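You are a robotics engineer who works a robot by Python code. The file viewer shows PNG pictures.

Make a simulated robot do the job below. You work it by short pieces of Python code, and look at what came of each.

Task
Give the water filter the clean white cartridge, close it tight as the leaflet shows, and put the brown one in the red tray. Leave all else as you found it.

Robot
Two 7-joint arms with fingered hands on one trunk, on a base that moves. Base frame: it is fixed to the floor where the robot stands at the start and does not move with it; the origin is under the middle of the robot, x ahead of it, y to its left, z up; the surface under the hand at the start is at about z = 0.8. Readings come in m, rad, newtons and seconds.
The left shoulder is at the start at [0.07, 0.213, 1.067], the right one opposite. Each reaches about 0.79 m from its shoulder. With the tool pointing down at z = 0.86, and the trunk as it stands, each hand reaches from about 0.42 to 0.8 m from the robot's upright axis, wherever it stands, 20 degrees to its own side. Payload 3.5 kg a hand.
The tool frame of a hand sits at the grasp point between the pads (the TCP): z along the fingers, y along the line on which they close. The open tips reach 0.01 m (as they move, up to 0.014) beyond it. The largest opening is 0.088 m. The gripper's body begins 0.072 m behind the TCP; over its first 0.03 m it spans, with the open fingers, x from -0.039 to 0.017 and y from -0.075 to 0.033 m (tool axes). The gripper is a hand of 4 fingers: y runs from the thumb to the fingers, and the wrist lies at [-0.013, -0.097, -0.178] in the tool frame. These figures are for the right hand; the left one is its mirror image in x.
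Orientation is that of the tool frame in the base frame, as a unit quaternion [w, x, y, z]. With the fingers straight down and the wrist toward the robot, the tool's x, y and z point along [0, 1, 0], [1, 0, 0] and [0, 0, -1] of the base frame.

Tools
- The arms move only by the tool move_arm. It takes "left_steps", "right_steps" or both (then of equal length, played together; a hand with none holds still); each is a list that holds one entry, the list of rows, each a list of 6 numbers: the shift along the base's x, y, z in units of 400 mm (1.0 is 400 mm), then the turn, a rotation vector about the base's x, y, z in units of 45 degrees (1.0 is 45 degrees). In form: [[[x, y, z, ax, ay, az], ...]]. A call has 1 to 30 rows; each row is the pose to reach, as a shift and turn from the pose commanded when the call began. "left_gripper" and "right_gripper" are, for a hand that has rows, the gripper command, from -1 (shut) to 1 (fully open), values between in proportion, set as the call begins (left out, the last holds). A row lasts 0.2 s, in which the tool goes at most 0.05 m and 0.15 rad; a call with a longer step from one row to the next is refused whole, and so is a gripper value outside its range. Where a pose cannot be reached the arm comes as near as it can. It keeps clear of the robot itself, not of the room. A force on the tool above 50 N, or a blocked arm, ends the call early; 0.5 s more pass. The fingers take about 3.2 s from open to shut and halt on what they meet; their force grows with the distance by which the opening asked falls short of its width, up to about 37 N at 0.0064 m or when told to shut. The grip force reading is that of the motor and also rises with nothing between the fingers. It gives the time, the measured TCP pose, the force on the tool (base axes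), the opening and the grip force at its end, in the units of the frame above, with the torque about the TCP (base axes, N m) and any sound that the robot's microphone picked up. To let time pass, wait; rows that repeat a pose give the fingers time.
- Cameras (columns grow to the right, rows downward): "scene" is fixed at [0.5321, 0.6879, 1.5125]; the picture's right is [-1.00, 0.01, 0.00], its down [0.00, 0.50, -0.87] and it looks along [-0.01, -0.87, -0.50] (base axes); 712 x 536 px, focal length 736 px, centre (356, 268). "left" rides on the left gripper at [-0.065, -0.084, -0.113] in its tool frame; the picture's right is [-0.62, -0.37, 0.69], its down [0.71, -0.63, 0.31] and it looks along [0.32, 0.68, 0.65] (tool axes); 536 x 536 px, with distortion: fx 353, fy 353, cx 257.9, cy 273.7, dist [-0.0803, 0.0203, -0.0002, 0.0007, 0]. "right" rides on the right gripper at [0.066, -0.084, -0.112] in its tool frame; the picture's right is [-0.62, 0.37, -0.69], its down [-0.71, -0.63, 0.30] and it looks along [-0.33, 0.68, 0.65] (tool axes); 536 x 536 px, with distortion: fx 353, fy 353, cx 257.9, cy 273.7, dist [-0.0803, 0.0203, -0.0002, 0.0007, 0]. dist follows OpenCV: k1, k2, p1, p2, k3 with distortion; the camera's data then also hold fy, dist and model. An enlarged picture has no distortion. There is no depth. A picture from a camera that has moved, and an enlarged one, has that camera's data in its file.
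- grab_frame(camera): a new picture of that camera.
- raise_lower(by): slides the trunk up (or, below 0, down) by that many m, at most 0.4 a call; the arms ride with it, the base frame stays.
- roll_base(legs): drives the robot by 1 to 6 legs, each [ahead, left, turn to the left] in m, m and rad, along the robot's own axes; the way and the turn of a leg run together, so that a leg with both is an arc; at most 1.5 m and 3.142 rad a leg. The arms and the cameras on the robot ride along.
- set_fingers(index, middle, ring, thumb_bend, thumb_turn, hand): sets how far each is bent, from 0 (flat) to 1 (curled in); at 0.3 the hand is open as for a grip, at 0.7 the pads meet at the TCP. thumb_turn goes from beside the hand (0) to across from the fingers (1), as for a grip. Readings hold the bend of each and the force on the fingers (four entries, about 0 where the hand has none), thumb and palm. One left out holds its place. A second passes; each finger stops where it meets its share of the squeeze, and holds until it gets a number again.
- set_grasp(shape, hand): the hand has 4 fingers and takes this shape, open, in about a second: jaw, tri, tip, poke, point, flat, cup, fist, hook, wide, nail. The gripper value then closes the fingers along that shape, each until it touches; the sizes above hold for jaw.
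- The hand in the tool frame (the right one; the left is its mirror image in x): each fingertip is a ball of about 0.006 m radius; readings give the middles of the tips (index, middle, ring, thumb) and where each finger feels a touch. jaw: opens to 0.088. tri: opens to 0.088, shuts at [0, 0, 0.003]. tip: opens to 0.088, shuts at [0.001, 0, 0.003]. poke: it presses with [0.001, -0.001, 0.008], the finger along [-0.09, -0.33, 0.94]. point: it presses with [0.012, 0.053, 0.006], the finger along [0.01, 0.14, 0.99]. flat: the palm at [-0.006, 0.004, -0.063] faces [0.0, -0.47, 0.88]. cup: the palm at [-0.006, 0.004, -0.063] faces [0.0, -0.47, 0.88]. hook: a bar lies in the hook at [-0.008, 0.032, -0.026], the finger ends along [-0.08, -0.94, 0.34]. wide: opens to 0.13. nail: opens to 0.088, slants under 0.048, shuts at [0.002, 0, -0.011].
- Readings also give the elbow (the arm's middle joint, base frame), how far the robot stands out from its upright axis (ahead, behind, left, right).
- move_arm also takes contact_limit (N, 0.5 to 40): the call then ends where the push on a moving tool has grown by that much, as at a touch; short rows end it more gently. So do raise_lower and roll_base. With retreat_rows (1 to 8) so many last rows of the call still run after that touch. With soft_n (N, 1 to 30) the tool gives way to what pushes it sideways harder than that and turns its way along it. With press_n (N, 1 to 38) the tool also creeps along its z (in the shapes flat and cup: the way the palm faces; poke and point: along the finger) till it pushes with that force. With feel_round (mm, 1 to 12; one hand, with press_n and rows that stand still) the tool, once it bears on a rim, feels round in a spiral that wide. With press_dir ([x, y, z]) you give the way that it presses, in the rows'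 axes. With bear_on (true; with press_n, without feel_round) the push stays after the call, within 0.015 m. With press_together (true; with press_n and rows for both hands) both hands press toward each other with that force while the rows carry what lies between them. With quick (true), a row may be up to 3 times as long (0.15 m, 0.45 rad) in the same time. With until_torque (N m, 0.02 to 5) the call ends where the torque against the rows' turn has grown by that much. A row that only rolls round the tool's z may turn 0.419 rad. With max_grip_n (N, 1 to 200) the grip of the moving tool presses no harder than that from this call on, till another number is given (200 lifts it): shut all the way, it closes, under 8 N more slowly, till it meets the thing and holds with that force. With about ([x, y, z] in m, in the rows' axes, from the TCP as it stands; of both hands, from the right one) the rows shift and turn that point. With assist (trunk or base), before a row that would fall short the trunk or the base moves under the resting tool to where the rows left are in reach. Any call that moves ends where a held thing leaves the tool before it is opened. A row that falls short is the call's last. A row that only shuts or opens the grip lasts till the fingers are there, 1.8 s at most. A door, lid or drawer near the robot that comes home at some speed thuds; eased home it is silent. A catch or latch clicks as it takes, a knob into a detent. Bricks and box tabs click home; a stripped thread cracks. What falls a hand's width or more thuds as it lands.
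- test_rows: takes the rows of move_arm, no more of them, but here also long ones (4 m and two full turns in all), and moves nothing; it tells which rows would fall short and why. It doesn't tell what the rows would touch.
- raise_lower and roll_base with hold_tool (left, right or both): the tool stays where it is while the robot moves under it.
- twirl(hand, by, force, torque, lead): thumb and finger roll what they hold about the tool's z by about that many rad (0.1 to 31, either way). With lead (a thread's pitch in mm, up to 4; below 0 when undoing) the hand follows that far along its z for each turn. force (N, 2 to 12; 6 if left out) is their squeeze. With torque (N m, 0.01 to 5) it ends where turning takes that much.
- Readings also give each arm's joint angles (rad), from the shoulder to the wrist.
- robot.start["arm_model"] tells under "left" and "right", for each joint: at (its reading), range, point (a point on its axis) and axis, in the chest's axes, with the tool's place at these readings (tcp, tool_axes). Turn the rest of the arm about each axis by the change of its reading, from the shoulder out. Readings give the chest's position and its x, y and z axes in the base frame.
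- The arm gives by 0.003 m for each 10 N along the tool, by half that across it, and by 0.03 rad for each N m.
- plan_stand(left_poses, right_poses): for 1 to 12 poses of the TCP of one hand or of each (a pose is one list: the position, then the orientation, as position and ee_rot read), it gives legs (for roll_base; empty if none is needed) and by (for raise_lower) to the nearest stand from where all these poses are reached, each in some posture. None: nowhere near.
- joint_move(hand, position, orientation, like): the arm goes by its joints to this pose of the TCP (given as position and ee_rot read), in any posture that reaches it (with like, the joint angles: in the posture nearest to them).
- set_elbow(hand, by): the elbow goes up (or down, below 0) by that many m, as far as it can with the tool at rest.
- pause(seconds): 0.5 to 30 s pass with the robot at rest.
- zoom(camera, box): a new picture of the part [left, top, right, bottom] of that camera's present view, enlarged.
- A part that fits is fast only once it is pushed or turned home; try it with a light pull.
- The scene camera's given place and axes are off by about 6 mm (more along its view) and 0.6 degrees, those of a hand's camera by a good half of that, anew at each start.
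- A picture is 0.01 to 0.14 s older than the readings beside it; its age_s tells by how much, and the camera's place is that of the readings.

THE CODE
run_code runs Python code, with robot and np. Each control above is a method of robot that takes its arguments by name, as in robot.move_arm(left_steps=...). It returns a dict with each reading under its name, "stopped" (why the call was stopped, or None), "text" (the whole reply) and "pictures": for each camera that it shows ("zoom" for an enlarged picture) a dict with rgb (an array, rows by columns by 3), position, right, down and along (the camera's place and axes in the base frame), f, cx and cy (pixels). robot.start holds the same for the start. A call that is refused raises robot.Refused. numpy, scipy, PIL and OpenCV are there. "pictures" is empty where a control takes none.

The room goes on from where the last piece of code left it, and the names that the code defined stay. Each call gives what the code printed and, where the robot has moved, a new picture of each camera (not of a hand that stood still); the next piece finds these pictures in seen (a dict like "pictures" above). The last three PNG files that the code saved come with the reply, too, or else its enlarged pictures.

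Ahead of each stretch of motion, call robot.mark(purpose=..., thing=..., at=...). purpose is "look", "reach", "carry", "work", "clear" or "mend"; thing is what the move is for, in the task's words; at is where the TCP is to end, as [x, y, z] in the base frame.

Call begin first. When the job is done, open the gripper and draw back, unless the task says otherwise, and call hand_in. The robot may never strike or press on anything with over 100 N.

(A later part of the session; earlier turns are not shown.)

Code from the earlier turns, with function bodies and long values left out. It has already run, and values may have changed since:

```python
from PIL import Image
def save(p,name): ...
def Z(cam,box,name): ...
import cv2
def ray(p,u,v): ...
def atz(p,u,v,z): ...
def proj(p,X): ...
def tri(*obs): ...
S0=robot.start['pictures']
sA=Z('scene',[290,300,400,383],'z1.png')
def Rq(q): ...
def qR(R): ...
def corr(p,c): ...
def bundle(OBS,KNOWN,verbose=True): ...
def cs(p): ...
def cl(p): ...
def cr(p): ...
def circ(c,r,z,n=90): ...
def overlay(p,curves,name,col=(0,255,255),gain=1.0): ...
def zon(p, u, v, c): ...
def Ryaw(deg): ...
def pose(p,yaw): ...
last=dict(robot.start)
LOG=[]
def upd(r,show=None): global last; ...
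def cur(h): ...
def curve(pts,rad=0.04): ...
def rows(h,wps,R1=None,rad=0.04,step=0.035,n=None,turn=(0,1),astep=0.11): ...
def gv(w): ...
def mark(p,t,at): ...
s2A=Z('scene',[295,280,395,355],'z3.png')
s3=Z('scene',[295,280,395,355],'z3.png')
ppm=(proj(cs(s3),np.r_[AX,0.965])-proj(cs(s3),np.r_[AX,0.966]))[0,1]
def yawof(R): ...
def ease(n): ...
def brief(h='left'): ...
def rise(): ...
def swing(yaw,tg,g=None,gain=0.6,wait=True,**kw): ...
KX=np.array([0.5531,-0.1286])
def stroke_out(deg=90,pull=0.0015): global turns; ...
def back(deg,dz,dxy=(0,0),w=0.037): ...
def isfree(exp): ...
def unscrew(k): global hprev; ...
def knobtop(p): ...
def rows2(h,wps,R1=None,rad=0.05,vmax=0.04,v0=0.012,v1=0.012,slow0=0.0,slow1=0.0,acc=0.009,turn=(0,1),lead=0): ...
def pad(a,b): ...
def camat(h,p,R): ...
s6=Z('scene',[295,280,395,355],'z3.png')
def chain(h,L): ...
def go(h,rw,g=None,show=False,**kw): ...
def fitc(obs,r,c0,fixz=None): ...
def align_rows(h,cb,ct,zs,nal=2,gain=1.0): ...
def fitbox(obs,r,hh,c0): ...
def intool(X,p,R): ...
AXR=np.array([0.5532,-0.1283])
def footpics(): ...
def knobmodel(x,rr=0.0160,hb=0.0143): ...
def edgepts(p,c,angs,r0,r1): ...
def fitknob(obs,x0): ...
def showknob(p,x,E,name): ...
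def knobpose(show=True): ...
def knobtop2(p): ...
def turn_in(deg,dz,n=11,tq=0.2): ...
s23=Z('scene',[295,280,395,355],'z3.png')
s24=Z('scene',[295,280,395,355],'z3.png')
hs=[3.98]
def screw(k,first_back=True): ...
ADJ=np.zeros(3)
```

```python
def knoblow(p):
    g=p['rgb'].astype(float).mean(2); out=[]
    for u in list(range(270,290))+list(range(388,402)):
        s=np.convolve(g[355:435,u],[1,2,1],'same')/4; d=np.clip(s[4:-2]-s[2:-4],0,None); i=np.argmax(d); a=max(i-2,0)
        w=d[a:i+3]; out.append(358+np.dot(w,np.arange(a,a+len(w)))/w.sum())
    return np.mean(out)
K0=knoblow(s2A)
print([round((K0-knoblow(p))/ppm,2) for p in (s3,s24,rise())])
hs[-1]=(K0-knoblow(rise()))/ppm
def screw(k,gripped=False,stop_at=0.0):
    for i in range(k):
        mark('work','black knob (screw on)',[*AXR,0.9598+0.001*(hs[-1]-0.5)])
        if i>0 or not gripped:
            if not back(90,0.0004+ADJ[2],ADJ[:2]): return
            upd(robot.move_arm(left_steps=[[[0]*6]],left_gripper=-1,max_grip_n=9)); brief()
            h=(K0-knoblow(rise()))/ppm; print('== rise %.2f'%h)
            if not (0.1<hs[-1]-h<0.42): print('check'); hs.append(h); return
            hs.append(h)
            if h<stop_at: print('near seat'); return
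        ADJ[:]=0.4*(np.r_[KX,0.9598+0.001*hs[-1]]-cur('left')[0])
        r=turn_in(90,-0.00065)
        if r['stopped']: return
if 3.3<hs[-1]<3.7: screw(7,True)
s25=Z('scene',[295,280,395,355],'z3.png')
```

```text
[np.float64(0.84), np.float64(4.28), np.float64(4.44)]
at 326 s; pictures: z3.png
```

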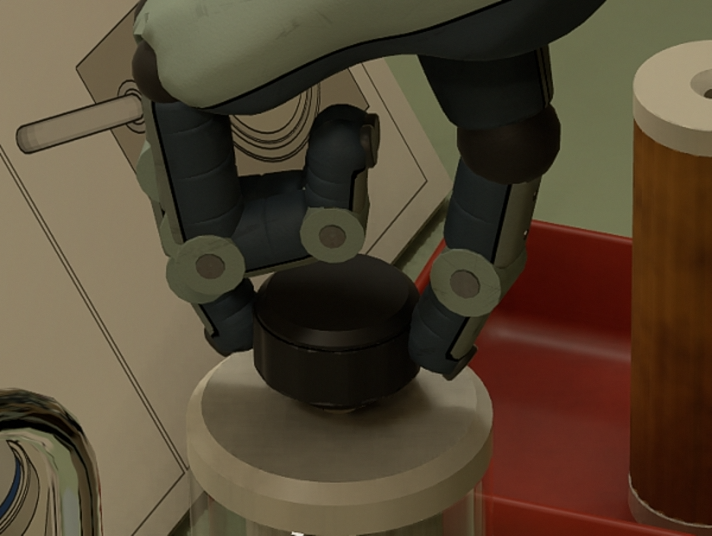

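```python
def knoblow(p):
    g=p['rgb'].astype(float).mean(2); out=[]
    for u in range(368,380):
        s=g[:,u-1:u+2].mean(1); dark=np.median(s[288:298]); i=288
        while s[i]<dark+25: i-=1
        th=(dark+s[i-3:i+1].max())/2; i=288
        while s[i]<th: i-=1
        out.append(i+(s[i]-th)/(s[i]-s[i+1]))
    return np.mean(out)
K0=knoblow(s2A)
print([round((K0-knoblow(p))/ppm,2) for p in (s3,s24,s25)])
hs[-1]=(K0-knoblow(s25))/ppm
if 3.3<hs[-1]<3.7: screw(7,True)
s25=Z('scene',[295,280,395,355],'z3.png')
```

```text
[np.float64(0.91), np.float64(3.71), np.float64(3.46)]
t 329.1 p [ 0.5543 -0.1262  0.963 ] yaw -102.3 tilt [0.0028 0.0077] open 0.0259 gf 8.5 F [3.8, -2.4, 1.9] T [-0.05, -0.02, 0.05] ff [9.1, 0.0, 0.0, 0.0, 7.7, 0.0] stop None []
t 333.2 p [ 0.5513 -0.1283  0.9653] yaw -12.2 tilt [-0.0128 -0.0001] open 0.0361 gf 0.1 F [-0.2, -0.7, 0.7] T [0.02, -0.04, 0.03] ff [0.0, 0.1, 0.0, 0.1, 0.0, 0.0] stop None []
t 334.6 p [ 0.5535 -0.1276  0.965 ] yaw -12.3 tilt [-0.0112  0.0012] open 0.0272 gf 9.1 F [0.63, 0.02, 0.28] T [0.03, 0.05, 0.02] ff [9.8, 0.0, 0.0, 0.1, 7.6, 0.0] stop None []
== rise 3.23
t 337.2 p [ 0.5545 -0.1274  0.9655] yaw -102.5 tilt [0.0009 0.008 ] open 0.0262 gf 8.7 F [-0.2, -0.3, 1.4] T [0.07, 0.01, 0.04] ff [8.9, 0.1, 0.1, 0.0, 8.2, 0.0] stop None []
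t 341.0 p [ 0.5533 -0.1276  0.9628] yaw -12.2 tilt [-0.0087 -0.0019] open 0.0367 gf 0.0 F [0.6, 0.1, -0.3] T [0.0, 0.03, -0.02] ff [0.0, 0.1, 0.0, 0.0, 0.0, 0.0] stop None []
t 342.3 p [ 0.5534 -0.1275  0.9625] yaw -12.2 tilt [-0.0072 -0.0007] open 0.0262 gf 9.0 F [-0.3, 0.08, 0.21] T [0.0, -0.01, 0.02] ff [8.0, 0.0, 0.0, 0.0, 8.0, 0.0] stop None []
== rise 2.99
t 344.9 p [ 0.5522 -0.1285  0.9609] yaw -102.3 tilt [0.0031 0.0097] open 0.0251 gf 9.1 F [1.6, 0.8, 0.6] T [-0.03, 0.01, 0.01] ff [7.8, 0.0, 0.0, 0.0, 8.7, 0.0] stop None []
t 348.7 p [ 0.5535 -0.1273  0.9629] yaw -11.9 tilt [-0.0118 -0.0044] open 0.0365 gf 0.0 F [0.7, 0.6, 0.5] T [0.02, 0.01, -0.01] ff [0.0, 0.0, 0.0, 0.0, 0.1, 0.0] stop None []
t 350.0 p [ 0.5538 -0.1273  0.9625] yaw -12.0 tilt [-0.0131 -0.0029] open 0.0261 gf 8.6 F [0.35, 0.02, 0.1] T [0.02, -0.03, 0.04] ff [9.5, 0.0, 0.0, 0.1, 8.4, 0.0] stop None []
== rise 2.75
t 352.7 p [ 0.5541 -0.1285  0.9622] yaw -102.1 tilt [-0.0005  0.0141] open 0.026 gf 9.4 F [-0.3, -1.7, -0.8] T [-0.01, 0.0, 0.05] ff [10.1, 0.1, 0.1, 0.0, 8.1, 0.0] stop None []
t 356.6 p [ 0.5536 -0.1281  0.9626] yaw -11.9 tilt [-0.0075 -0.0035] open 0.0369 gf 0.1 F [0.1, -0.1, 0.1] T [0.03, -0.02, -0.02] ff [0.0, 0.1, 0.1, 0.1, 0.0, 0.0] stop None []
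t 358.1 p [ 0.5539 -0.1287  0.9623] yaw -12.2 tilt [-0.009  -0.0047] open 0.0272 gf 9.2 F [0.57, -0.22, 0.14] T [0.01, 0.0, -0.01] ff [9.5, 0.0, 0.0, 0.0, 7.8, 0.0] stop None []
== rise 2.49
t 360.8 p [ 0.5535 -0.1285  0.961 ] yaw -102.4 tilt [0.0055 0.0135] open 0.0276 gf 8.5 F [1.9, 1.1, 1.3] T [-0.02, 0.01, 0.01] ff [8.2, 0.0, 0.0, 0.0, 9.2, 0.1] stop None []
t 364.6 p [ 0.5513 -0.1287  0.9619] yaw -11.9 tilt [-0.0084  0.0009] open 0.0366 gf 0.0 F [-0.4, -0.9, 0.0] T [-0.01, -0.03, 0.0] ff [0.0, 0.0, 0.0, 0.0, 0.0, 0.0] stop None []
t 365.9 p [ 0.5514 -0.1289  0.9618] yaw -12.0 tilt [-0.0084  0.0009] open 0.0281 gf 8.7 F [0.26, -0.1, 0.18] T [0.01, -0.02, 0.01] ff [7.6, 0.0, 0.0, 0.0, 6.9, 0.1] stop None []
== rise 2.23
t 368.6 p [ 0.5512 -0.1282  0.9617] yaw -102.3 tilt [-0.0025  0.0144] open 0.0266 gf 8.7 F [-0.3, 0.7, 0.3] T [0.02, -0.01, 0.02] ff [7.6, 0.1, 0.0, 0.0, 8.8, 0.0] stop None []
t 372.4 p [ 0.5523 -0.1291  0.9612] yaw -11.9 tilt [-0.0097  0.0024] open 0.036 gf 0.1 F [0.5, 0.7, 0.6] T [-0.01, 0.01, 0.0] ff [0.0, 0.0, 0.0, 0.1, 0.0, 0.0] stop None []
t 373.6 p [ 0.5527 -0.1296  0.9613] yaw -11.9 tilt [-0.0094  0.0052] open 0.026 gf 9.2 F [0.12, 0.17, 0.13] T [0.01, -0.02, 0.05] ff [7.8, 0.0, 0.0, 0.0, 8.1, 0.1] stop None []
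== rise 1.98
t 376.6 p [ 0.5528 -0.1287  0.9614] yaw -102.2 tilt [-0.0029  0.0104] open 0.0252 gf 9.3 F [-0.4, 1.5, 0.0] T [0.0, 0.0, 0.05] ff [7.9, 0.0, 0.0, 0.0, 9.3, 0.1] stop None []
at 377 s; pictures: scene, left, z3.png
```

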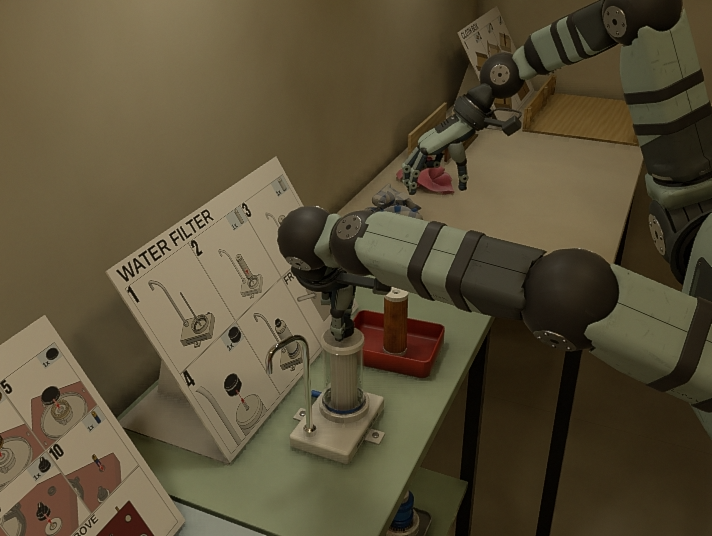

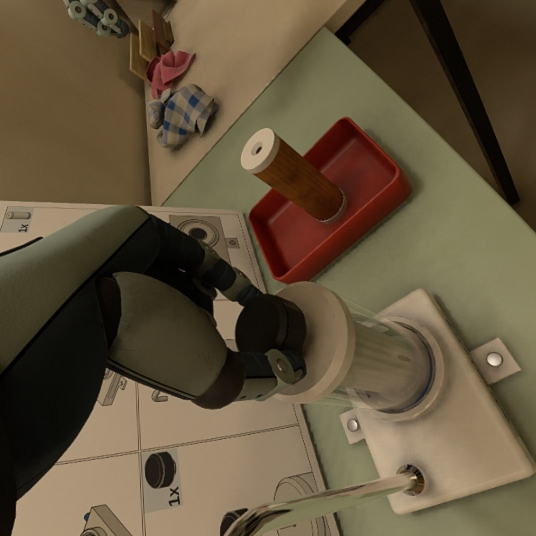

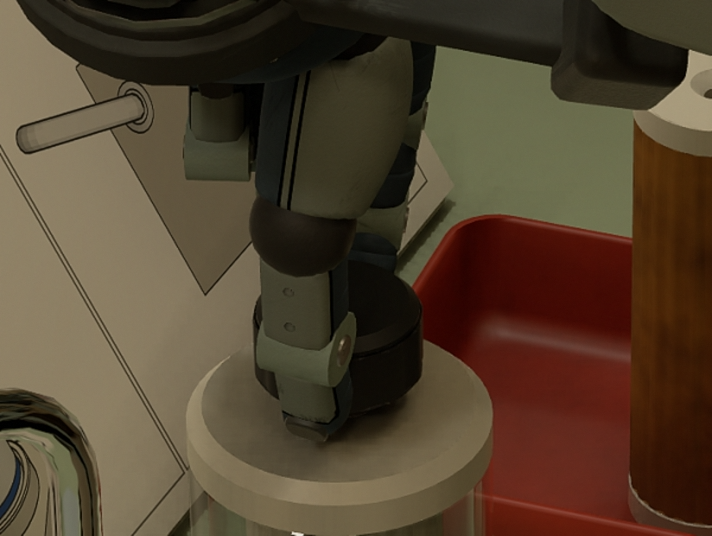

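```python
screw(7,False,stop_at=0.35)
s25=Z('scene',[295,280,395,355],'z3.png')
```

```text
t 380.2 p [ 0.5536 -0.1285  0.9612] yaw -12.0 tilt [-0.0128 -0.0001] open 0.0359 gf 0.0 F [0.4, -0.7, -0.6] T [0.03, 0.0, 0.02] ff [0.0, 0.0, 0.1, 0.0, 0.0, 0.0] stop None []
t 381.6 p [ 0.5541 -0.1286  0.9611] yaw -12.3 tilt [-0.0109  0.004 ] open 0.0249 gf 9.0 F [0.49, 0.47, 0.24] T [0.01, 0.02, 0.0] ff [8.3, 0.1, 0.0, 0.1, 8.3, 0.1] stop None []
== rise 1.75
t 384.1 p [ 0.5547 -0.1301  0.9619] yaw -102.4 tilt [0.0013 0.0119] open 0.0237 gf 8.9 F [0.9, 2.2, -0.6] T [0.04, 0.01, 0.07] ff [7.4, 0.1, 0.0, 0.0, 10.3, 0.1] stop None []
t 388.0 p [ 0.5504 -0.1288  0.9615] yaw -11.9 tilt [-0.0059 -0.0022] open 0.0357 gf 0.0 F [-0.2, 0.2, 0.2] T [-0.03, -0.02, -0.01] ff [0.0, 0.1, 0.0, 0.1, 0.0, 0.1] stop None []
t 389.3 p [ 0.5521 -0.1288  0.961 ] yaw -12.0 tilt [-0.0056  0.0006] open 0.0242 gf 8.5 F [1.05, -0.22, 0.15] T [0.0, -0.09, 0.06] ff [9.9, 0.0, 0.1, 0.0, 6.8, 0.1] stop None []
== rise 1.51
t 391.9 p [ 0.5528 -0.1285  0.9625] yaw -102.3 tilt [0.0035 0.0137] open 0.0248 gf 9.1 F [0.8, -0.6, 1.5] T [0.0, -0.01, 0.0] ff [9.3, 0.0, 0.0, 0.0, 8.6, 0.1] stop None []
t 395.8 p [ 0.5531 -0.1271  0.9621] yaw -12.0 tilt [-0.0116 -0.0016] open 0.0358 gf 0.0 F [0.2, 0.2, -0.7] T [0.0, 0.01, 0.06] ff [0.1, 0.1, 0.0, 0.1, 0.0, 0.0] stop None []
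t 397.1 p [ 0.5535 -0.1275  0.9617] yaw -12.2 tilt [-0.0116 -0.0016] open 0.024 gf 8.9 F [0.57, -0.12, 0.0] T [-0.01, 0.02, 0.02] ff [9.2, 0.0, 0.1, 0.0, 7.7, 0.0] stop None []
== rise 1.28
t 399.7 p [ 0.5523 -0.1308  0.9599] yaw -102.3 tilt [0.0013 0.0119] open 0.0235 gf 8.7 F [1.1, 0.5, 2.0] T [-0.03, 0.03, 0.06] ff [9.0, 0.1, 0.0, 0.0, 9.7, 0.0] stop None []
t 403.4 p [ 0.553  -0.129   0.9605] yaw -11.9 tilt [-0.0087 -0.0019] open 0.0363 gf 0.1 F [-0.6, -0.3, -0.4] T [0.02, -0.03, 0.04] ff [0.1, 0.0, 0.1, 0.1, 0.0, 0.0] stop None []
t 404.7 p [ 0.5534 -0.1288  0.9604] yaw -12.0 tilt [-0.0072 -0.0007] open 0.0235 gf 9.7 F [0.67, 0.05, 0.3] T [0.01, 0.0, 0.03] ff [10.0, 0.1, 0.0, 0.0, 8.5, 0.0] stop None []
== rise 1.01
t 407.3 p [ 0.5532 -0.1276  0.9605] yaw -102.4 tilt [-0.0029  0.0104] open 0.0246 gf 9.1 F [0.5, 1.0, -0.9] T [0.0, 0.04, 0.05] ff [8.5, 0.0, 0.1, 0.0, 9.8, 0.1] stop None []
t 411.0 p [ 0.5515 -0.1273  0.9603] yaw -11.9 tilt [-0.0144 -0.0013] open 0.035 gf 0.1 F [0.5, 0.6, 0.3] T [0.0, -0.01, 0.0] ff [0.1, 0.0, 0.0, 0.0, 0.0, 0.1] stop None []
t 412.3 p [ 0.5535 -0.1262  0.96  ] yaw -12.2 tilt [-0.0128 -0.0001] open 0.0246 gf 8.9 F [1.4, -0.36, 0.28] T [-0.02, 0.0, -0.02] ff [10.2, 0.0, 0.0, 0.1, 7.5, 0.0] stop None []
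== rise 0.77
t 414.9 p [ 0.5527 -0.1291  0.9604] yaw -102.3 tilt [-0.0005  0.0141] open 0.0247 gf 8.7 F [1.7, -1.6, 0.0] T [-0.03, -0.03, 0.06] ff [9.8, 0.0, 0.0, 0.0, 8.2, 0.0] stop None []
t 418.8 p [ 0.5528 -0.1281  0.9616] yaw -12.1 tilt [-0.0066  0.005 ] open 0.0362 gf 0.2 F [0.4, -0.3, 0.7] T [-0.03, -0.02, 0.02] ff [0.0, 0.0, 0.1, 0.1, 0.0, 0.0] stop None []
t 420.2 p [ 0.5529 -0.1284  0.9612] yaw -12.2 tilt [-0.0078  0.0065] open 0.028 gf 8.8 F [0.3, 0.07, -0.03] T [0.02, 0.01, 0.02] ff [8.3, 0.0, 0.0, 0.0, 7.4, 0.0] stop None []
== rise 0.52
t 423.1 p [ 0.5532 -0.1279  0.9611] yaw -102.1 tilt [0.0033 0.0117] open 0.0264 gf 9.1 F [0.7, 0.8, 0.6] T [-0.01, 0.01, 0.05] ff [7.1, 0.0, 0.0, 0.0, 8.7, 0.1] stop None []
t 426.8 p [ 0.5521 -0.1286  0.9603] yaw -12.0 tilt [-0.0113  0.0012] open 0.0362 gf 0.1 F [-0.6, -0.3, -0.9] T [-0.01, 0.01, 0.0] ff [0.1, 0.1, 0.1, 0.0, 0.0, 0.0] stop None []
t 428.1 p [ 0.5526 -0.1285  0.9598] yaw -12.2 tilt [-0.0113  0.0012] open 0.0263 gf 9.2 F [0.32, 0.1, 0.03] T [-0.04, -0.02, -0.02] ff [8.9, 0.0, 0.1, 0.0, 8.4, 0.0] stop None []
== rise 0.27
near seat
at 428 s; pictures: scene, left, z3.png
```

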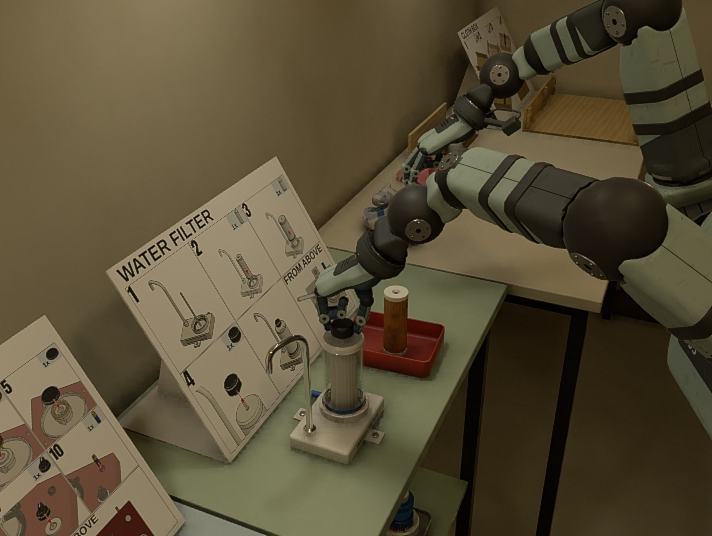

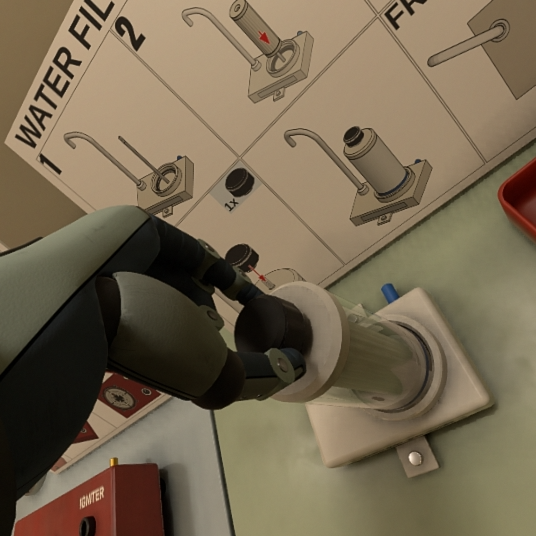

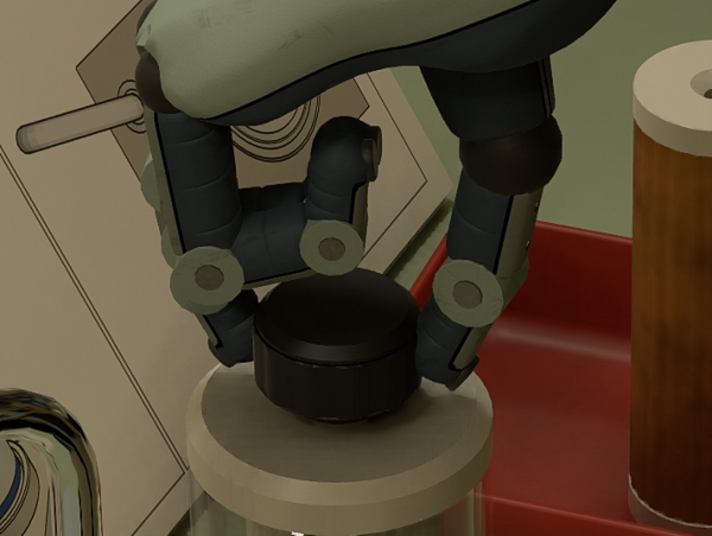

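```python
mark('work','black knob (tighten)',[*AXR,0.9596])
def tighten(deg,tq,grip,n=18,dz=-0.00025):
    rw=[[0,0,dz*e/0.4,0,0,-deg*e/45] for e in np.arange(1,n+1)/n]
    return go('left',[rw],g=-1,max_grip_n=grip,until_torque=tq,show=True)
r=tighten(90,0.2,16)
s26=Z('scene',[295,280,395,355],'z3.png')
l26=Z('left',[200,250,360,410],'z1.png')
```

```text
time: 432.1
left_position: [0.5536, -0.1288, 0.9596]
left_ee_rot: [-0.008, 0.994, -0.106, -0.003]
left_wrist_force: [-2.3, 3.7, 0.5]
left_wrist_torque: [0.0, -0.02, -0.02]
left_opening: 0.0243
left_gripper_force: 16.1
left_shape: tip
left_bend: [0.59, 1.0, 1.0, 0.58, 1.0]
left_finger forces: [13.6, 0.0, 0.0, 0.0, 17.3, 0.1]
left_fingertips: [[0.0004, 0.0178, 0.0034], [0.0069, -0.0025, -0.0483], [0.0204, -0.0044, -0.0549], [-0.0012, -0.0185, 0.0022]]
left_touch: [[-0.0001, 0.015, 0.0033], -, -, [0.0004, -0.0154, 0.0016]]
left_joint angles: [1.974, -0.239, 0.831, 0.646, 0.18, -1.211, -1.445]
left_elbow: [0.3386, 0.1242, 1.1597]
left joints allow a turn about the tool's z of: [0.0, -1.571]
robot x, y, heading: [-0.0022, 0.0019, 0.002]
chest position: [0.0038, -0.0011, 1.0656]
at 432 s; pictures: scene, left, z3.png, z1.png
```

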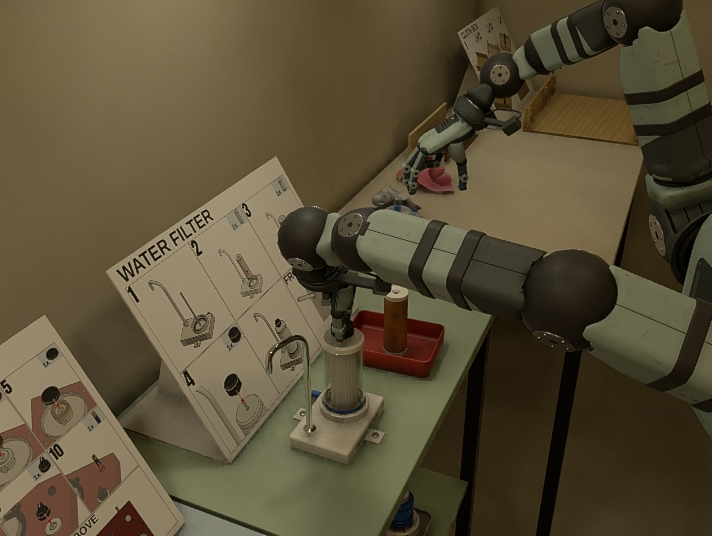

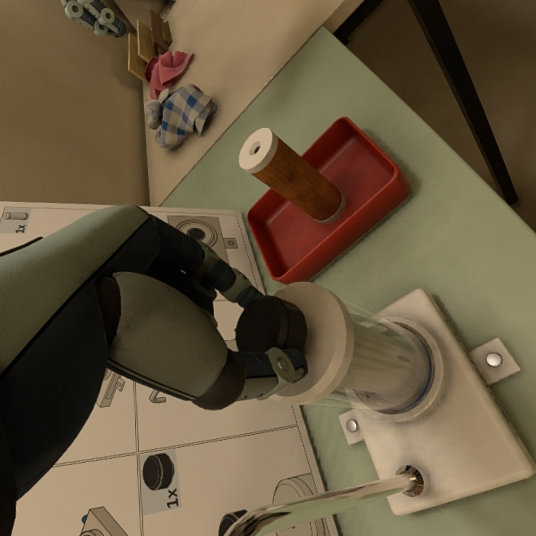

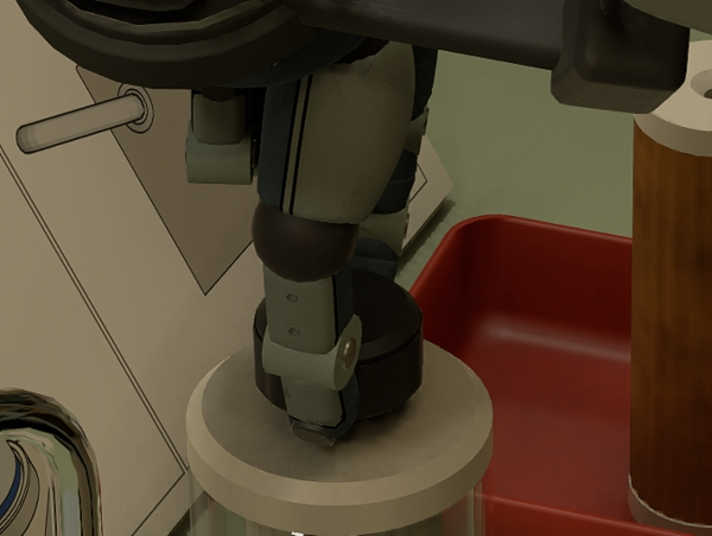

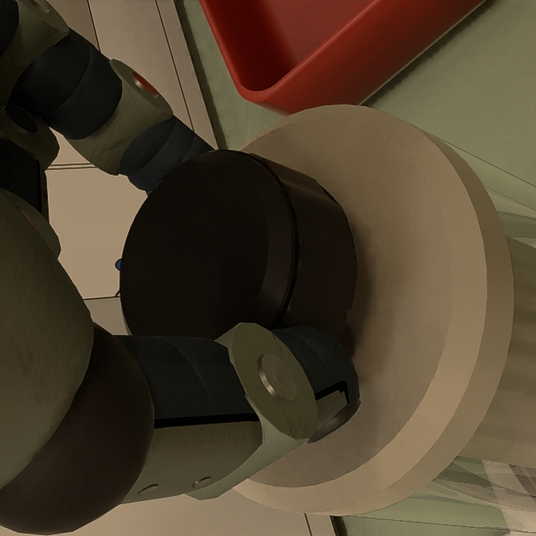

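```python
mark('work','black knob (tighten)',[*AXR,0.9596])
if back(90,0.0002,(-0.0003,0.0005)):
    upd(robot.move_arm(left_steps=[[[0]*6]],left_gripper=-1,max_grip_n=16)); brief()
    print('rise',(K0-knoblow(rise()))/ppm)
    r=tighten(90,0.2,16,n=24,dz=-0.0001)
s26=Z('scene',[295,280,395,355],'z3.png')
l26=Z('left',[200,250,360,410],'z1.png')
```

```text
t 436.7 p [ 0.5529 -0.129   0.9606] yaw -12.2 tilt [-0.0103 -0.0032] open 0.0368 gf 0.1 F [-0.5, 0.3, 0.7] T [-0.03, 0.03, -0.02] ff [0.1, 0.0, 0.1, 0.0, 0.0, 0.1] stop None []
t 438.0 p [ 0.5528 -0.1293  0.9604] yaw -12.3 tilt [-0.0115 -0.0016] open 0.0247 gf 16.2 F [0.19, 0.08, 0.1] T [-0.02, 0.0, -0.01] ff [15.5, 0.1, 0.0, 0.0, 15.0, 0.0] stop None []
rise 0.027199676379450748
time: 446.3
left_position: [0.5501, -0.1275, 0.9601]
left_ee_rot: [-0.004, 0.999, -0.054, 0.0]
left_wrist_force: [-3.3, 1.0, 0.9]
left_wrist_torque: [0.03, 0.0, 0.21]
left_opening: 0.0229
left_gripper_force: 16.3
left_shape: tip
left_bend: [0.58, 1.0, 1.0, 0.59, 1.0]
left_finger forces: [14.0, 0.1, 0.1, 0.1, 18.1, 0.0]
left_fingertips: [[0.0001, 0.018, 0.0034], [0.0076, -0.0018, -0.0482], [0.0207, -0.0039, -0.055], [-0.0007, -0.0189, 0.0013]]
left_touch: [[0.0012, 0.0154, 0.0029], -, -, [0.0003, -0.0145, 0.0021]]
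left_joint angles: [2.028, -0.176, 0.862, 0.808, 0.208, -1.059, -1.377]
left_elbow: [0.3343, 0.1401, 1.1746]
left joints allow a turn about the tool's z of: [0.175, -1.396]
robot x, y, heading: [-0.0022, 0.0019, 0.002]
chest position: [0.0021, -0.0012, 1.0651]
stopped in row 23 (left hand): the torque grew by the amount asked; the commanded pose is now the measured one
  >> stopped in row 23 (left hand): the torque grew by the amount asked; the commanded pose is now the measured one
at 446 s; pictures: scene, left, z3.png, z1.png
```

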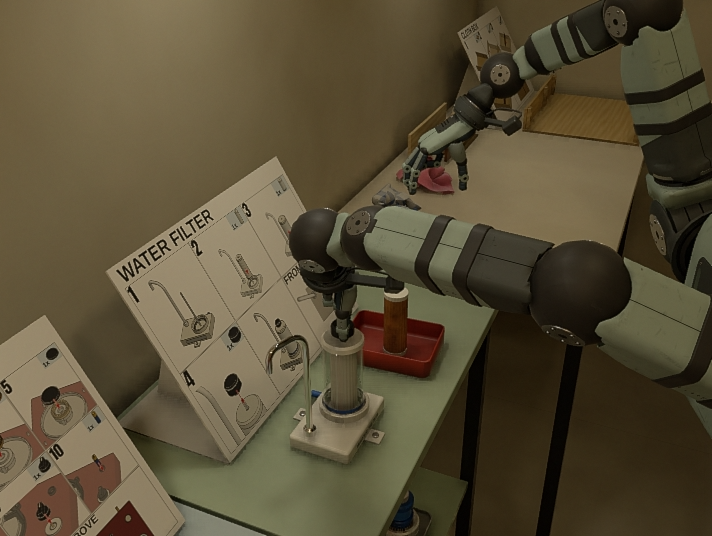

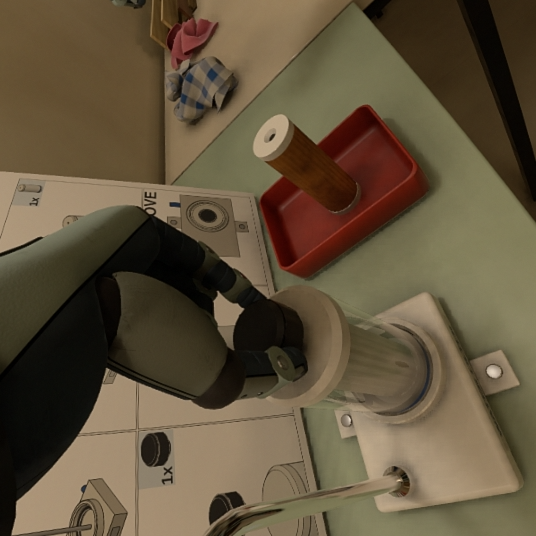

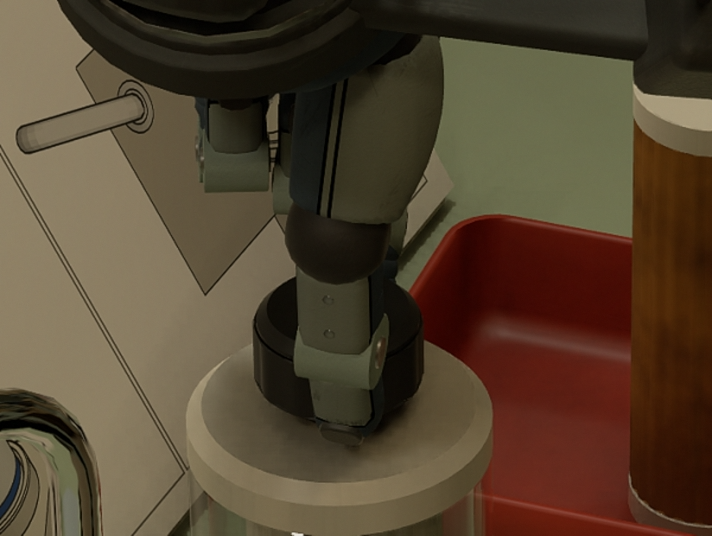

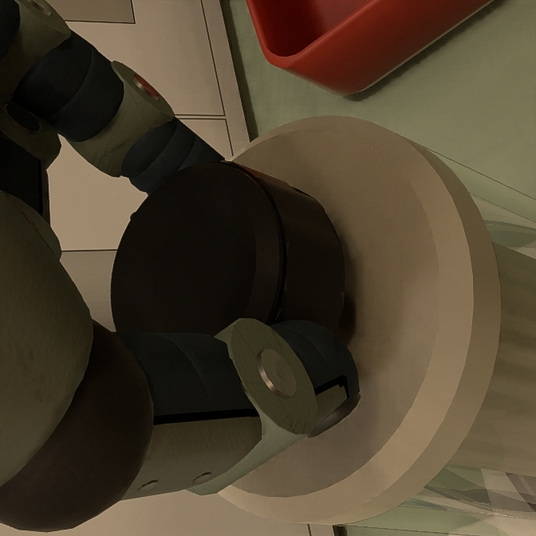

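```python
mark('work','black knob (tighten)',[*AXR,0.9596])
rw=[[0,0,0,0,0,-10*e/45] for e in np.arange(1,7)/6]
r=go('left',[rw+[rw[-1]]*2],g=-1,max_grip_n=22,until_torque=0.15,show=True)
print(yawof(cur('left')[1]))
s27=Z('scene',[295,280,395,355],'z3.png')
l27=Z('left',[200,250,360,410],'z1.png')
```

```text
time: 448.0
left_position: [0.5506, -0.1271, 0.9604]
left_ee_rot: [-0.006, 0.99, -0.139, 0.0]
left_wrist_force: [-6.7, 1.8, 0.3]
left_mean force: [-6.32, 2.39, 0.05]
left_wrist_torque: [-0.01, -0.01, 0.26]
left_opening: 0.023
left_gripper_force: 22.2
left_shape: tip
left_bend: [0.59, 1.0, 1.0, 0.59, 1.0]
left_finger forces: [20.2, 0.0, 0.0, 0.0, 24.4, 0.0]
left_fingertips: [[-0.0018, 0.0173, 0.0029], [0.0076, -0.0018, -0.0482], [0.0207, -0.0039, -0.055], [-0.0007, -0.0194, 0.0035]]
left_touch: [[-0.0009, 0.015, 0.0025], -, -, [0.0006, -0.0151, 0.0017]]
left_joint angles: [1.95, -0.258, 0.803, 0.585, 0.117, -1.278, -1.452]
left_elbow: [0.3378, 0.1191, 1.15]
left joints allow a turn about the tool's z of: [0.0, -1.571]
robot x, y, heading: [-0.0022, 0.0019, 0.002]
chest position: [0.0019, -0.0011, 1.0651]
-105.98519621859698
at 448 s; pictures: scene, left, z3.png, z1.png
```

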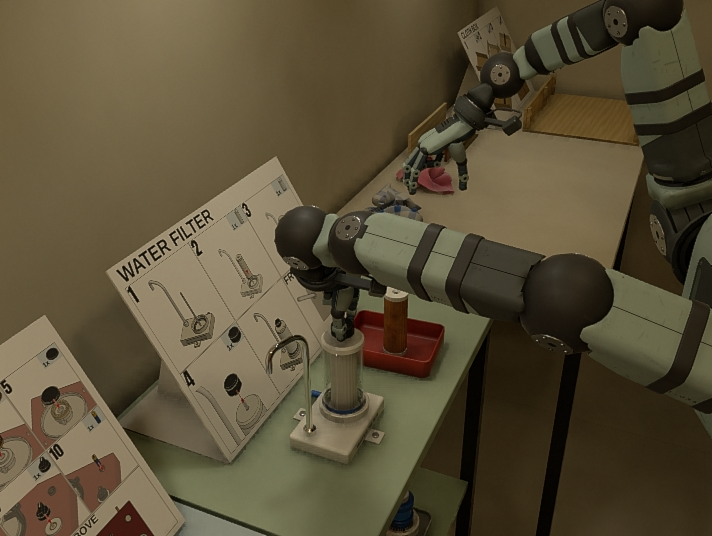

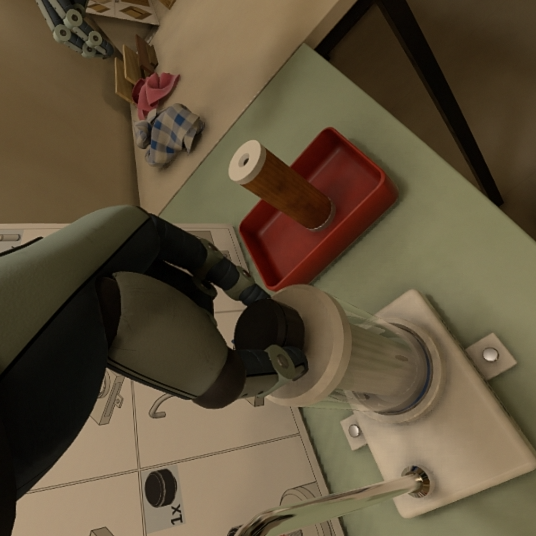

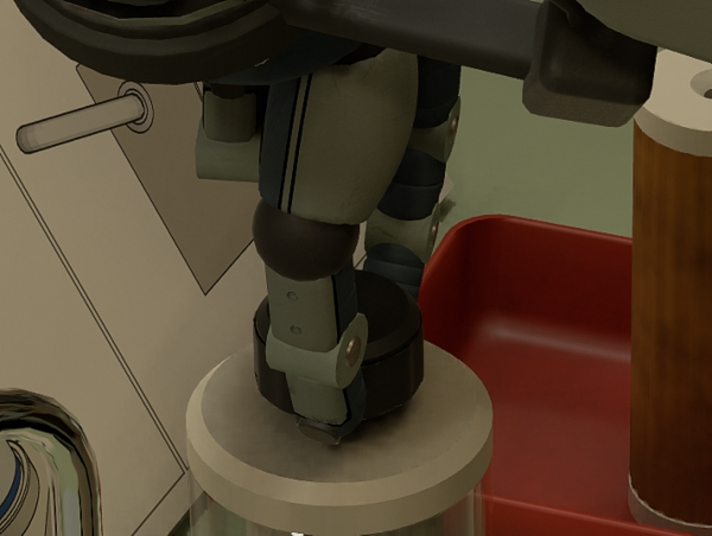

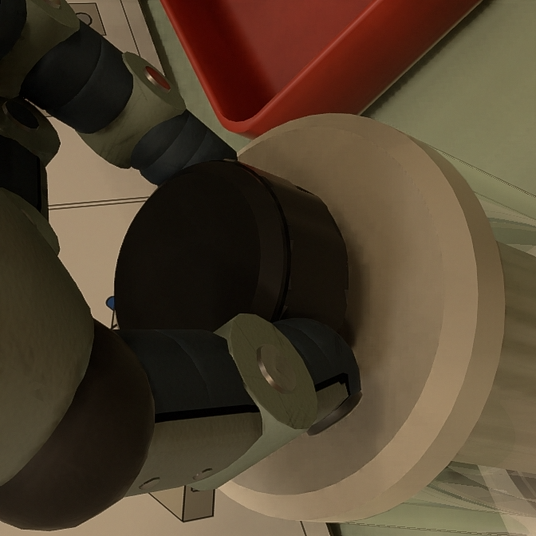

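```python
def crop(p): 
    a=p['rgb'][255:450,235:445].astype(float); a=255*np.clip(a/110,0,1)**0.6
    return cv2.resize(a.astype(np.uint8),None,fx=2.5,fy=2.5,interpolation=cv2.INTER_CUBIC)
Image.fromarray(np.vstack([np.hstack([crop(s2A),crop(s25)]),np.hstack([crop(s26),crop(s27)])])).save('z1.png')
def capedge(p):
    g=p['rgb'].astype(float)[:,:,1]; out=[]
    for u in range(440,470):
        s=g[330:400,u]; d=np.clip(s[2:]-s[:-2],0,None); i=np.argmax(d); w=d[i-2:i+3]; out.append(331+np.dot(w,np.arange(i-2,i+3))/w.sum())
    return np.mean(out)
print([capedge(p) for p in (s6,s23,s26,s27)])
```

```text
[np.float64(353.59822013226255), np.float64(356.221432488339), np.float64(356.66546495016814), np.float64(356.6848196284079)]
at 448 s; pictures: z1.png
```

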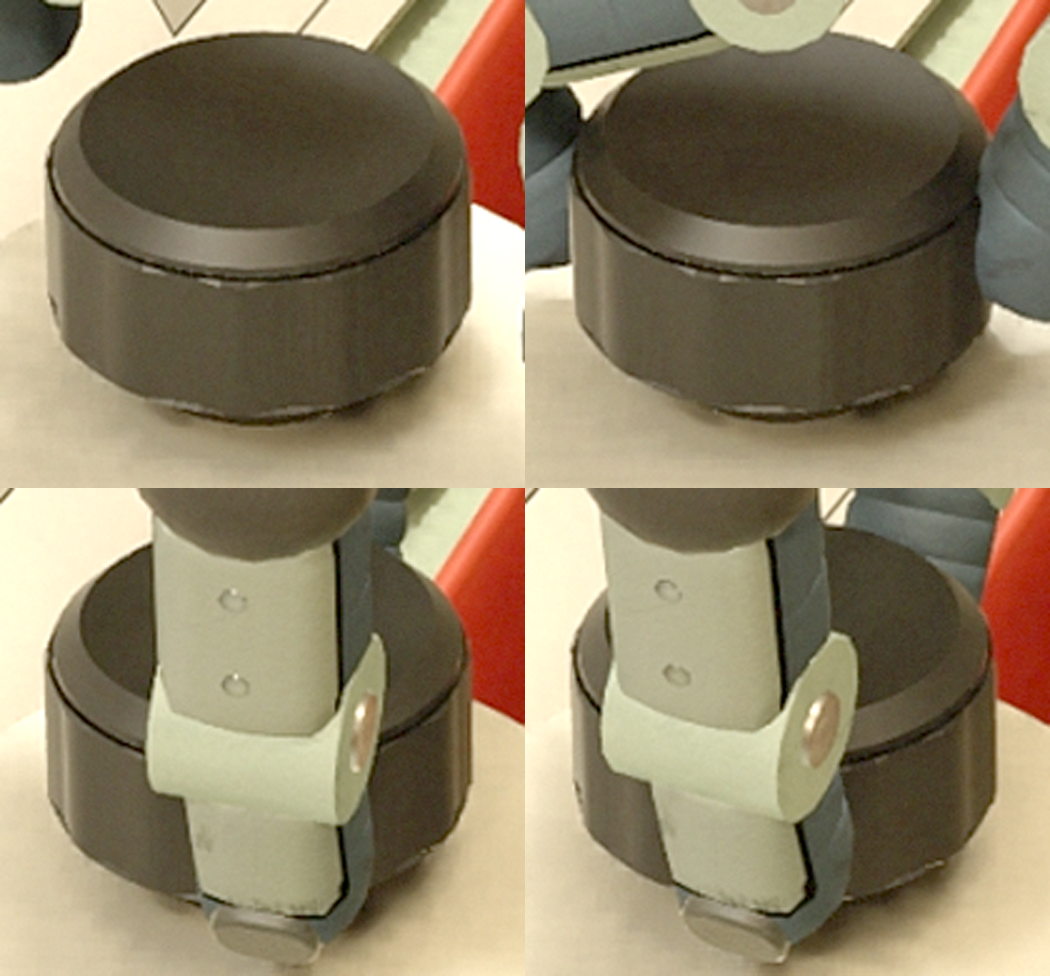

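```python
mark('work','black knob (tighten)',[*AXR,0.9596])
if back(88,-0.0004,(0,0),w=0.038):
    p,_=cur('left'); d=np.r_[KX,0.9598]-p; print(d)
    if np.linalg.norm(d[:2])<0.004:
        d=d*0.7 if np.linalg.norm(d)>0.001 else d*0
        upd(robot.move_arm(left_steps=[[list(d/0.4)+[0,0,0]]*(5 if d.any() else 1)],left_gripper=-1,max_grip_n=26)); brief()
        print('rise',(K0-knoblow(rise()))/ppm)
        if last['left_gripper_force']>18:
            r=tighten(84,0.45,26,n=16,dz=-0.0002)
            print(yawof(cur('left')[1]))
s28=Z('scene',[295,280,395,355],'z3.png')
l28=Z('left',[200,250,360,410],'z1.png')
```

```text
t 452.7 p [ 0.5514 -0.1287  0.9578] yaw -18.4 tilt [-0.0107  0.0046] open 0.0385 gf 0.0 F [0.9, -0.7, -0.1] T [0.0, 0.0, -0.02] ff [0.0, 0.0, 0.1, 0.1, 0.1, 0.0] stop None []
[0.0017 0.0001 0.002 ]
t 454.2 p [ 0.5538 -0.1291  0.9593] yaw -18.4 tilt [-0.0107  0.0046] open 0.0239 gf 26.2 F [0.25, -0.27, 0.2] T [-0.01, -0.02, -0.02] ff [25.1, 0.0, 0.0, 0.0, 24.2, 0.1] stop None []
rise -0.14172835653102425
time: 457.8
left_position: [0.5551, -0.1298, 0.9591]
left_ee_rot: [-0.004, 0.972, 0.233, 0.002]
left_wrist_force: [-1.7, 0.6, -0.5]
left_wrist_torque: [0.0, -0.01, 0.47]
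left_opening: 0.0214
left_gripper_force: 26.0
left_shape: tip
left_bend: [0.59, 1.0, 1.0, 0.58, 1.0]
left_finger forces: [26.9, 0.0, 0.0, 0.1, 28.7, 0.1]
left_fingertips: [[-0.0002, 0.0178, 0.0037], [0.0073, -0.0026, -0.0498], [0.0223, -0.0051, -0.0552], [-0.0043, -0.0193, 0.0022]]
left_touch: [[0.0, 0.0152, 0.0034], -, -, [-0.0028, -0.016, 0.0021]]
left_joint angles: [2.162, -0.087, 0.948, 1.171, 0.419, -0.541, -0.953]
left_elbow: [0.3268, 0.1645, 1.2162]
left joints allow a turn about the tool's z of: [0.698, -0.873]
robot x, y, heading: [-0.0022, 0.0019, 0.002]
chest position: [0.0032, -0.0011, 1.0661]
stopped in row 10 (left hand): the torque grew by the amount asked; the commanded pose is now the measured one
  >> stopped in row 10 (left hand): the torque grew by the amount asked; the commanded pose is now the measured one
-63.038617705204786
at 458 s; pictures: scene, left, z3.png, z1.png
```

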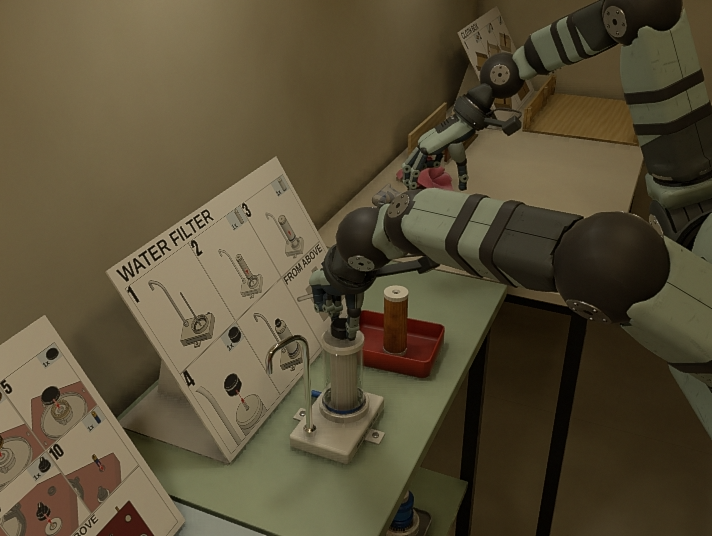

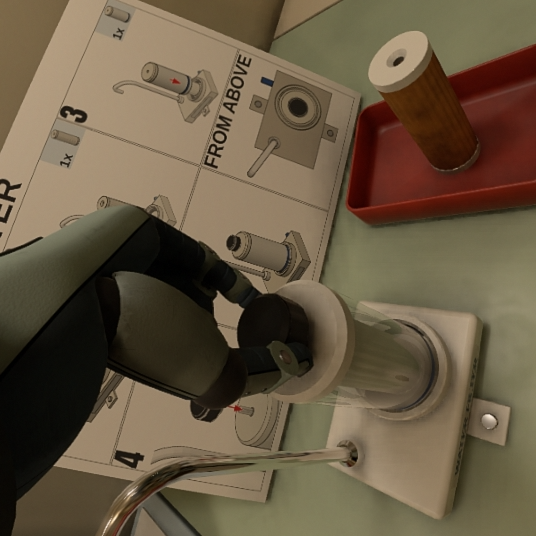

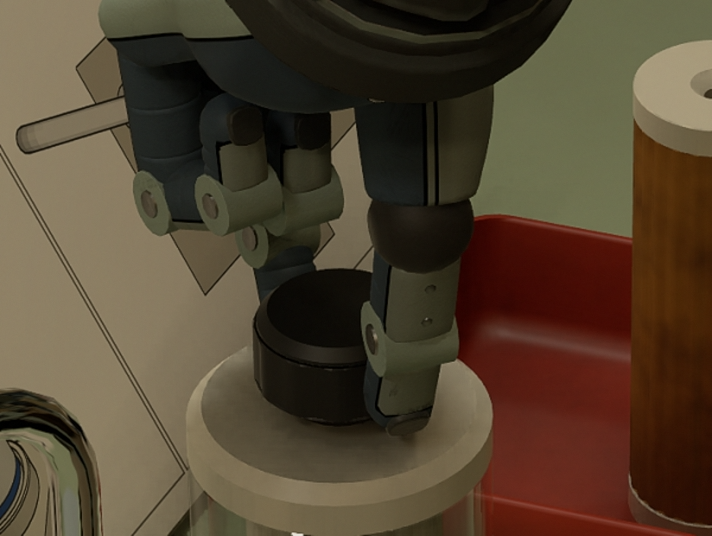

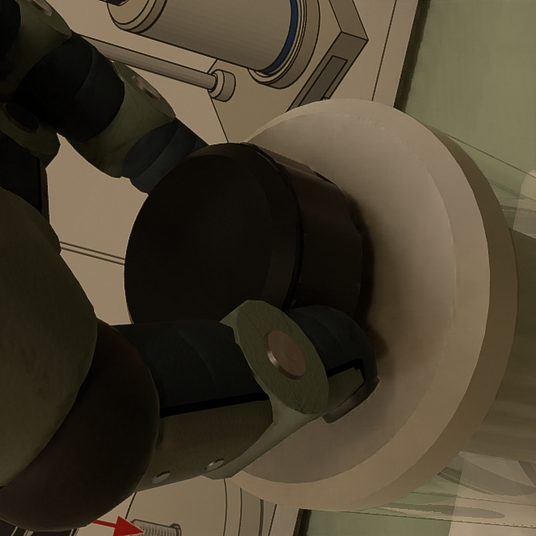

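```python
END=np.array([0.45,0.06,1.05])
mark('clear','black knob of the water filter',END)
go('left',[[[0]*6]],g=gv(0.045))
p,_=cur('left')
go('left',rows2('left',[[p[0],p[1],1.04],END],Ryaw(-45),rad=0.04,turn=(0.25,1)),g=1)
f1=Z('scene',[240,270,480,475],'z1.png')
f2=Z('scene',[295,280,395,355],'z2.png');print('rise',(K0-knoblow(f2))/ppm)
f3=Z('left',[190,20,450,290],'z3.png')
print([l for r_ in LOG for l in r_['text'].split('\n') if any(w in l.lower() for w in ('sound','heard','thud','crack','click'))])
```

```text
t 459.2 p [ 0.5555 -0.1296  0.9592] yaw -63.6 tilt [0.0001 0.0082] open 0.0455 gf 0.0 F [-0.65, 0.18, -0.23] T [-0.01, -0.04, 0.0] ff [0.1, 0.0, 0.1, 0.0, 0.0, 0.0] stop None []
t 461.8 p [0.4495 0.0608 1.0503] yaw -44.8 tilt [0.0037 0.0015] open 0.0787 gf 0.0 F [0.3, -0.1, 0.2] T [0.0, -0.01, 0.01] ff [0.0, 0.0, 0.0, 0.1, 0.0, 0.0] stop None []
rise 0.006277876899952564
[]
at 463 s; pictures: scene, left, z1.png, z2.png, z3.png
```

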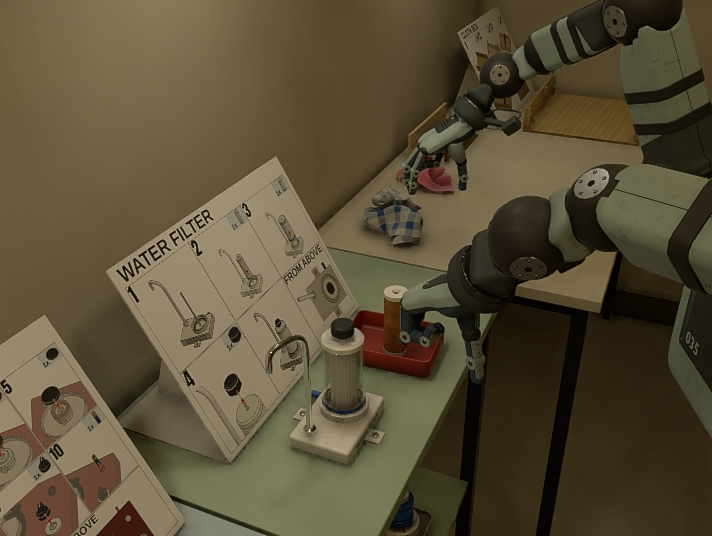

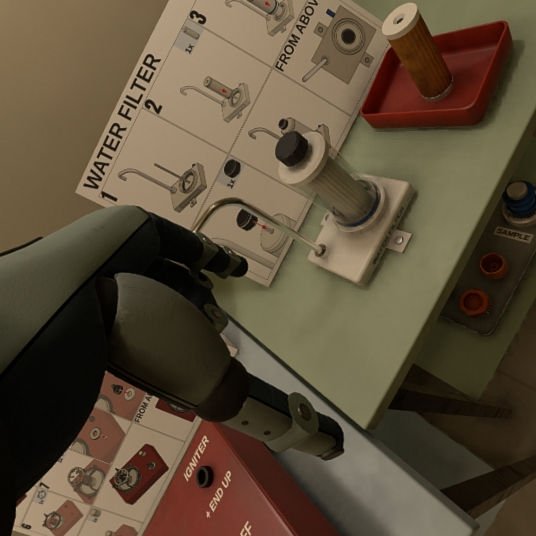

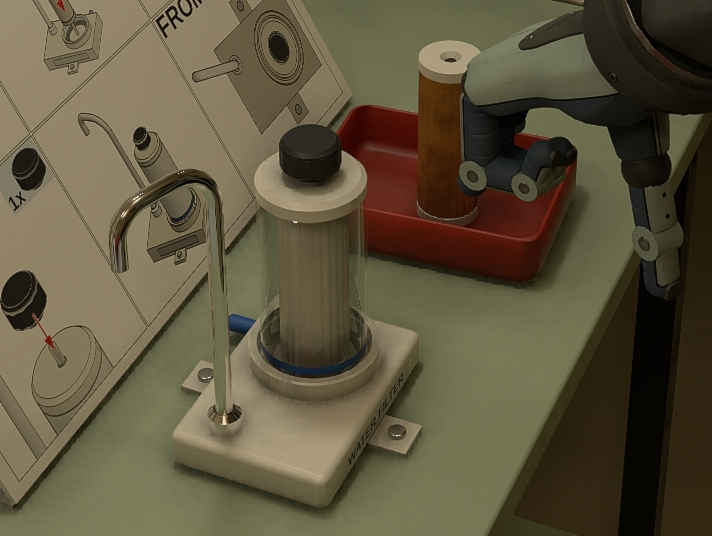

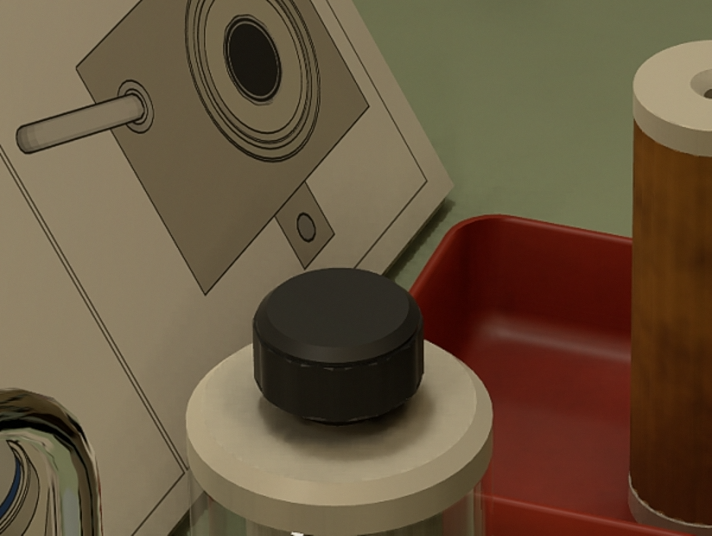

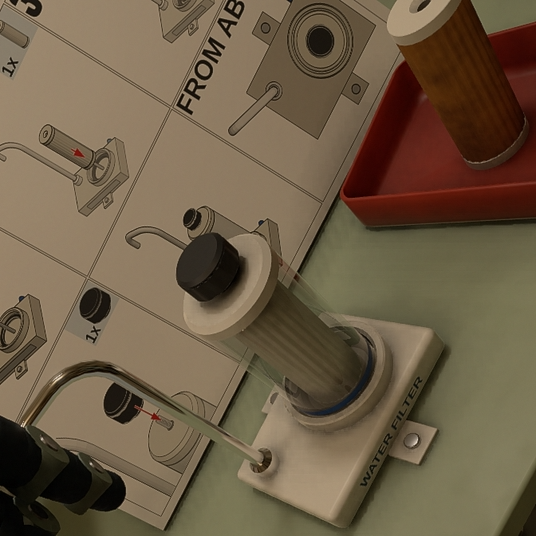

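```python
Image.fromarray(np.hstack([crop(s28),crop(f2)])).save('z1.png')
fA=Z('scene',[290,300,400,383],'z2.png')
def topA(p):
    g=p['rgb'].astype(float).mean(2)[:,330:348].mean(1); dark=np.median(g[118:124]); br=np.median(g[102:109]); th=(dark+br)/2; i=122
    while g[i]<th: i-=1
    return i+(g[i]-th)/(g[i]-g[i+1])
print(topA(sA),topA(fA),(topA(sA)-topA(fA))/(ppm/1.1), knobtop(s2A),knobtop(s28),knobtop(f2))
d=np.abs(seen['scene']['rgb'].astype(int)-S0['scene']['rgb'].astype(int)).max(2)
Image.fromarray(np.clip(d*5,0,255).astype(np.uint8)).save('z3.png')
```

```text
112.4648194271482 112.52298423088367 -0.014414452156083576 267.3279736536226 267.93041362530414 267.34823677581863
at 465 s; pictures: z1.png, z2.png, z3.png
```

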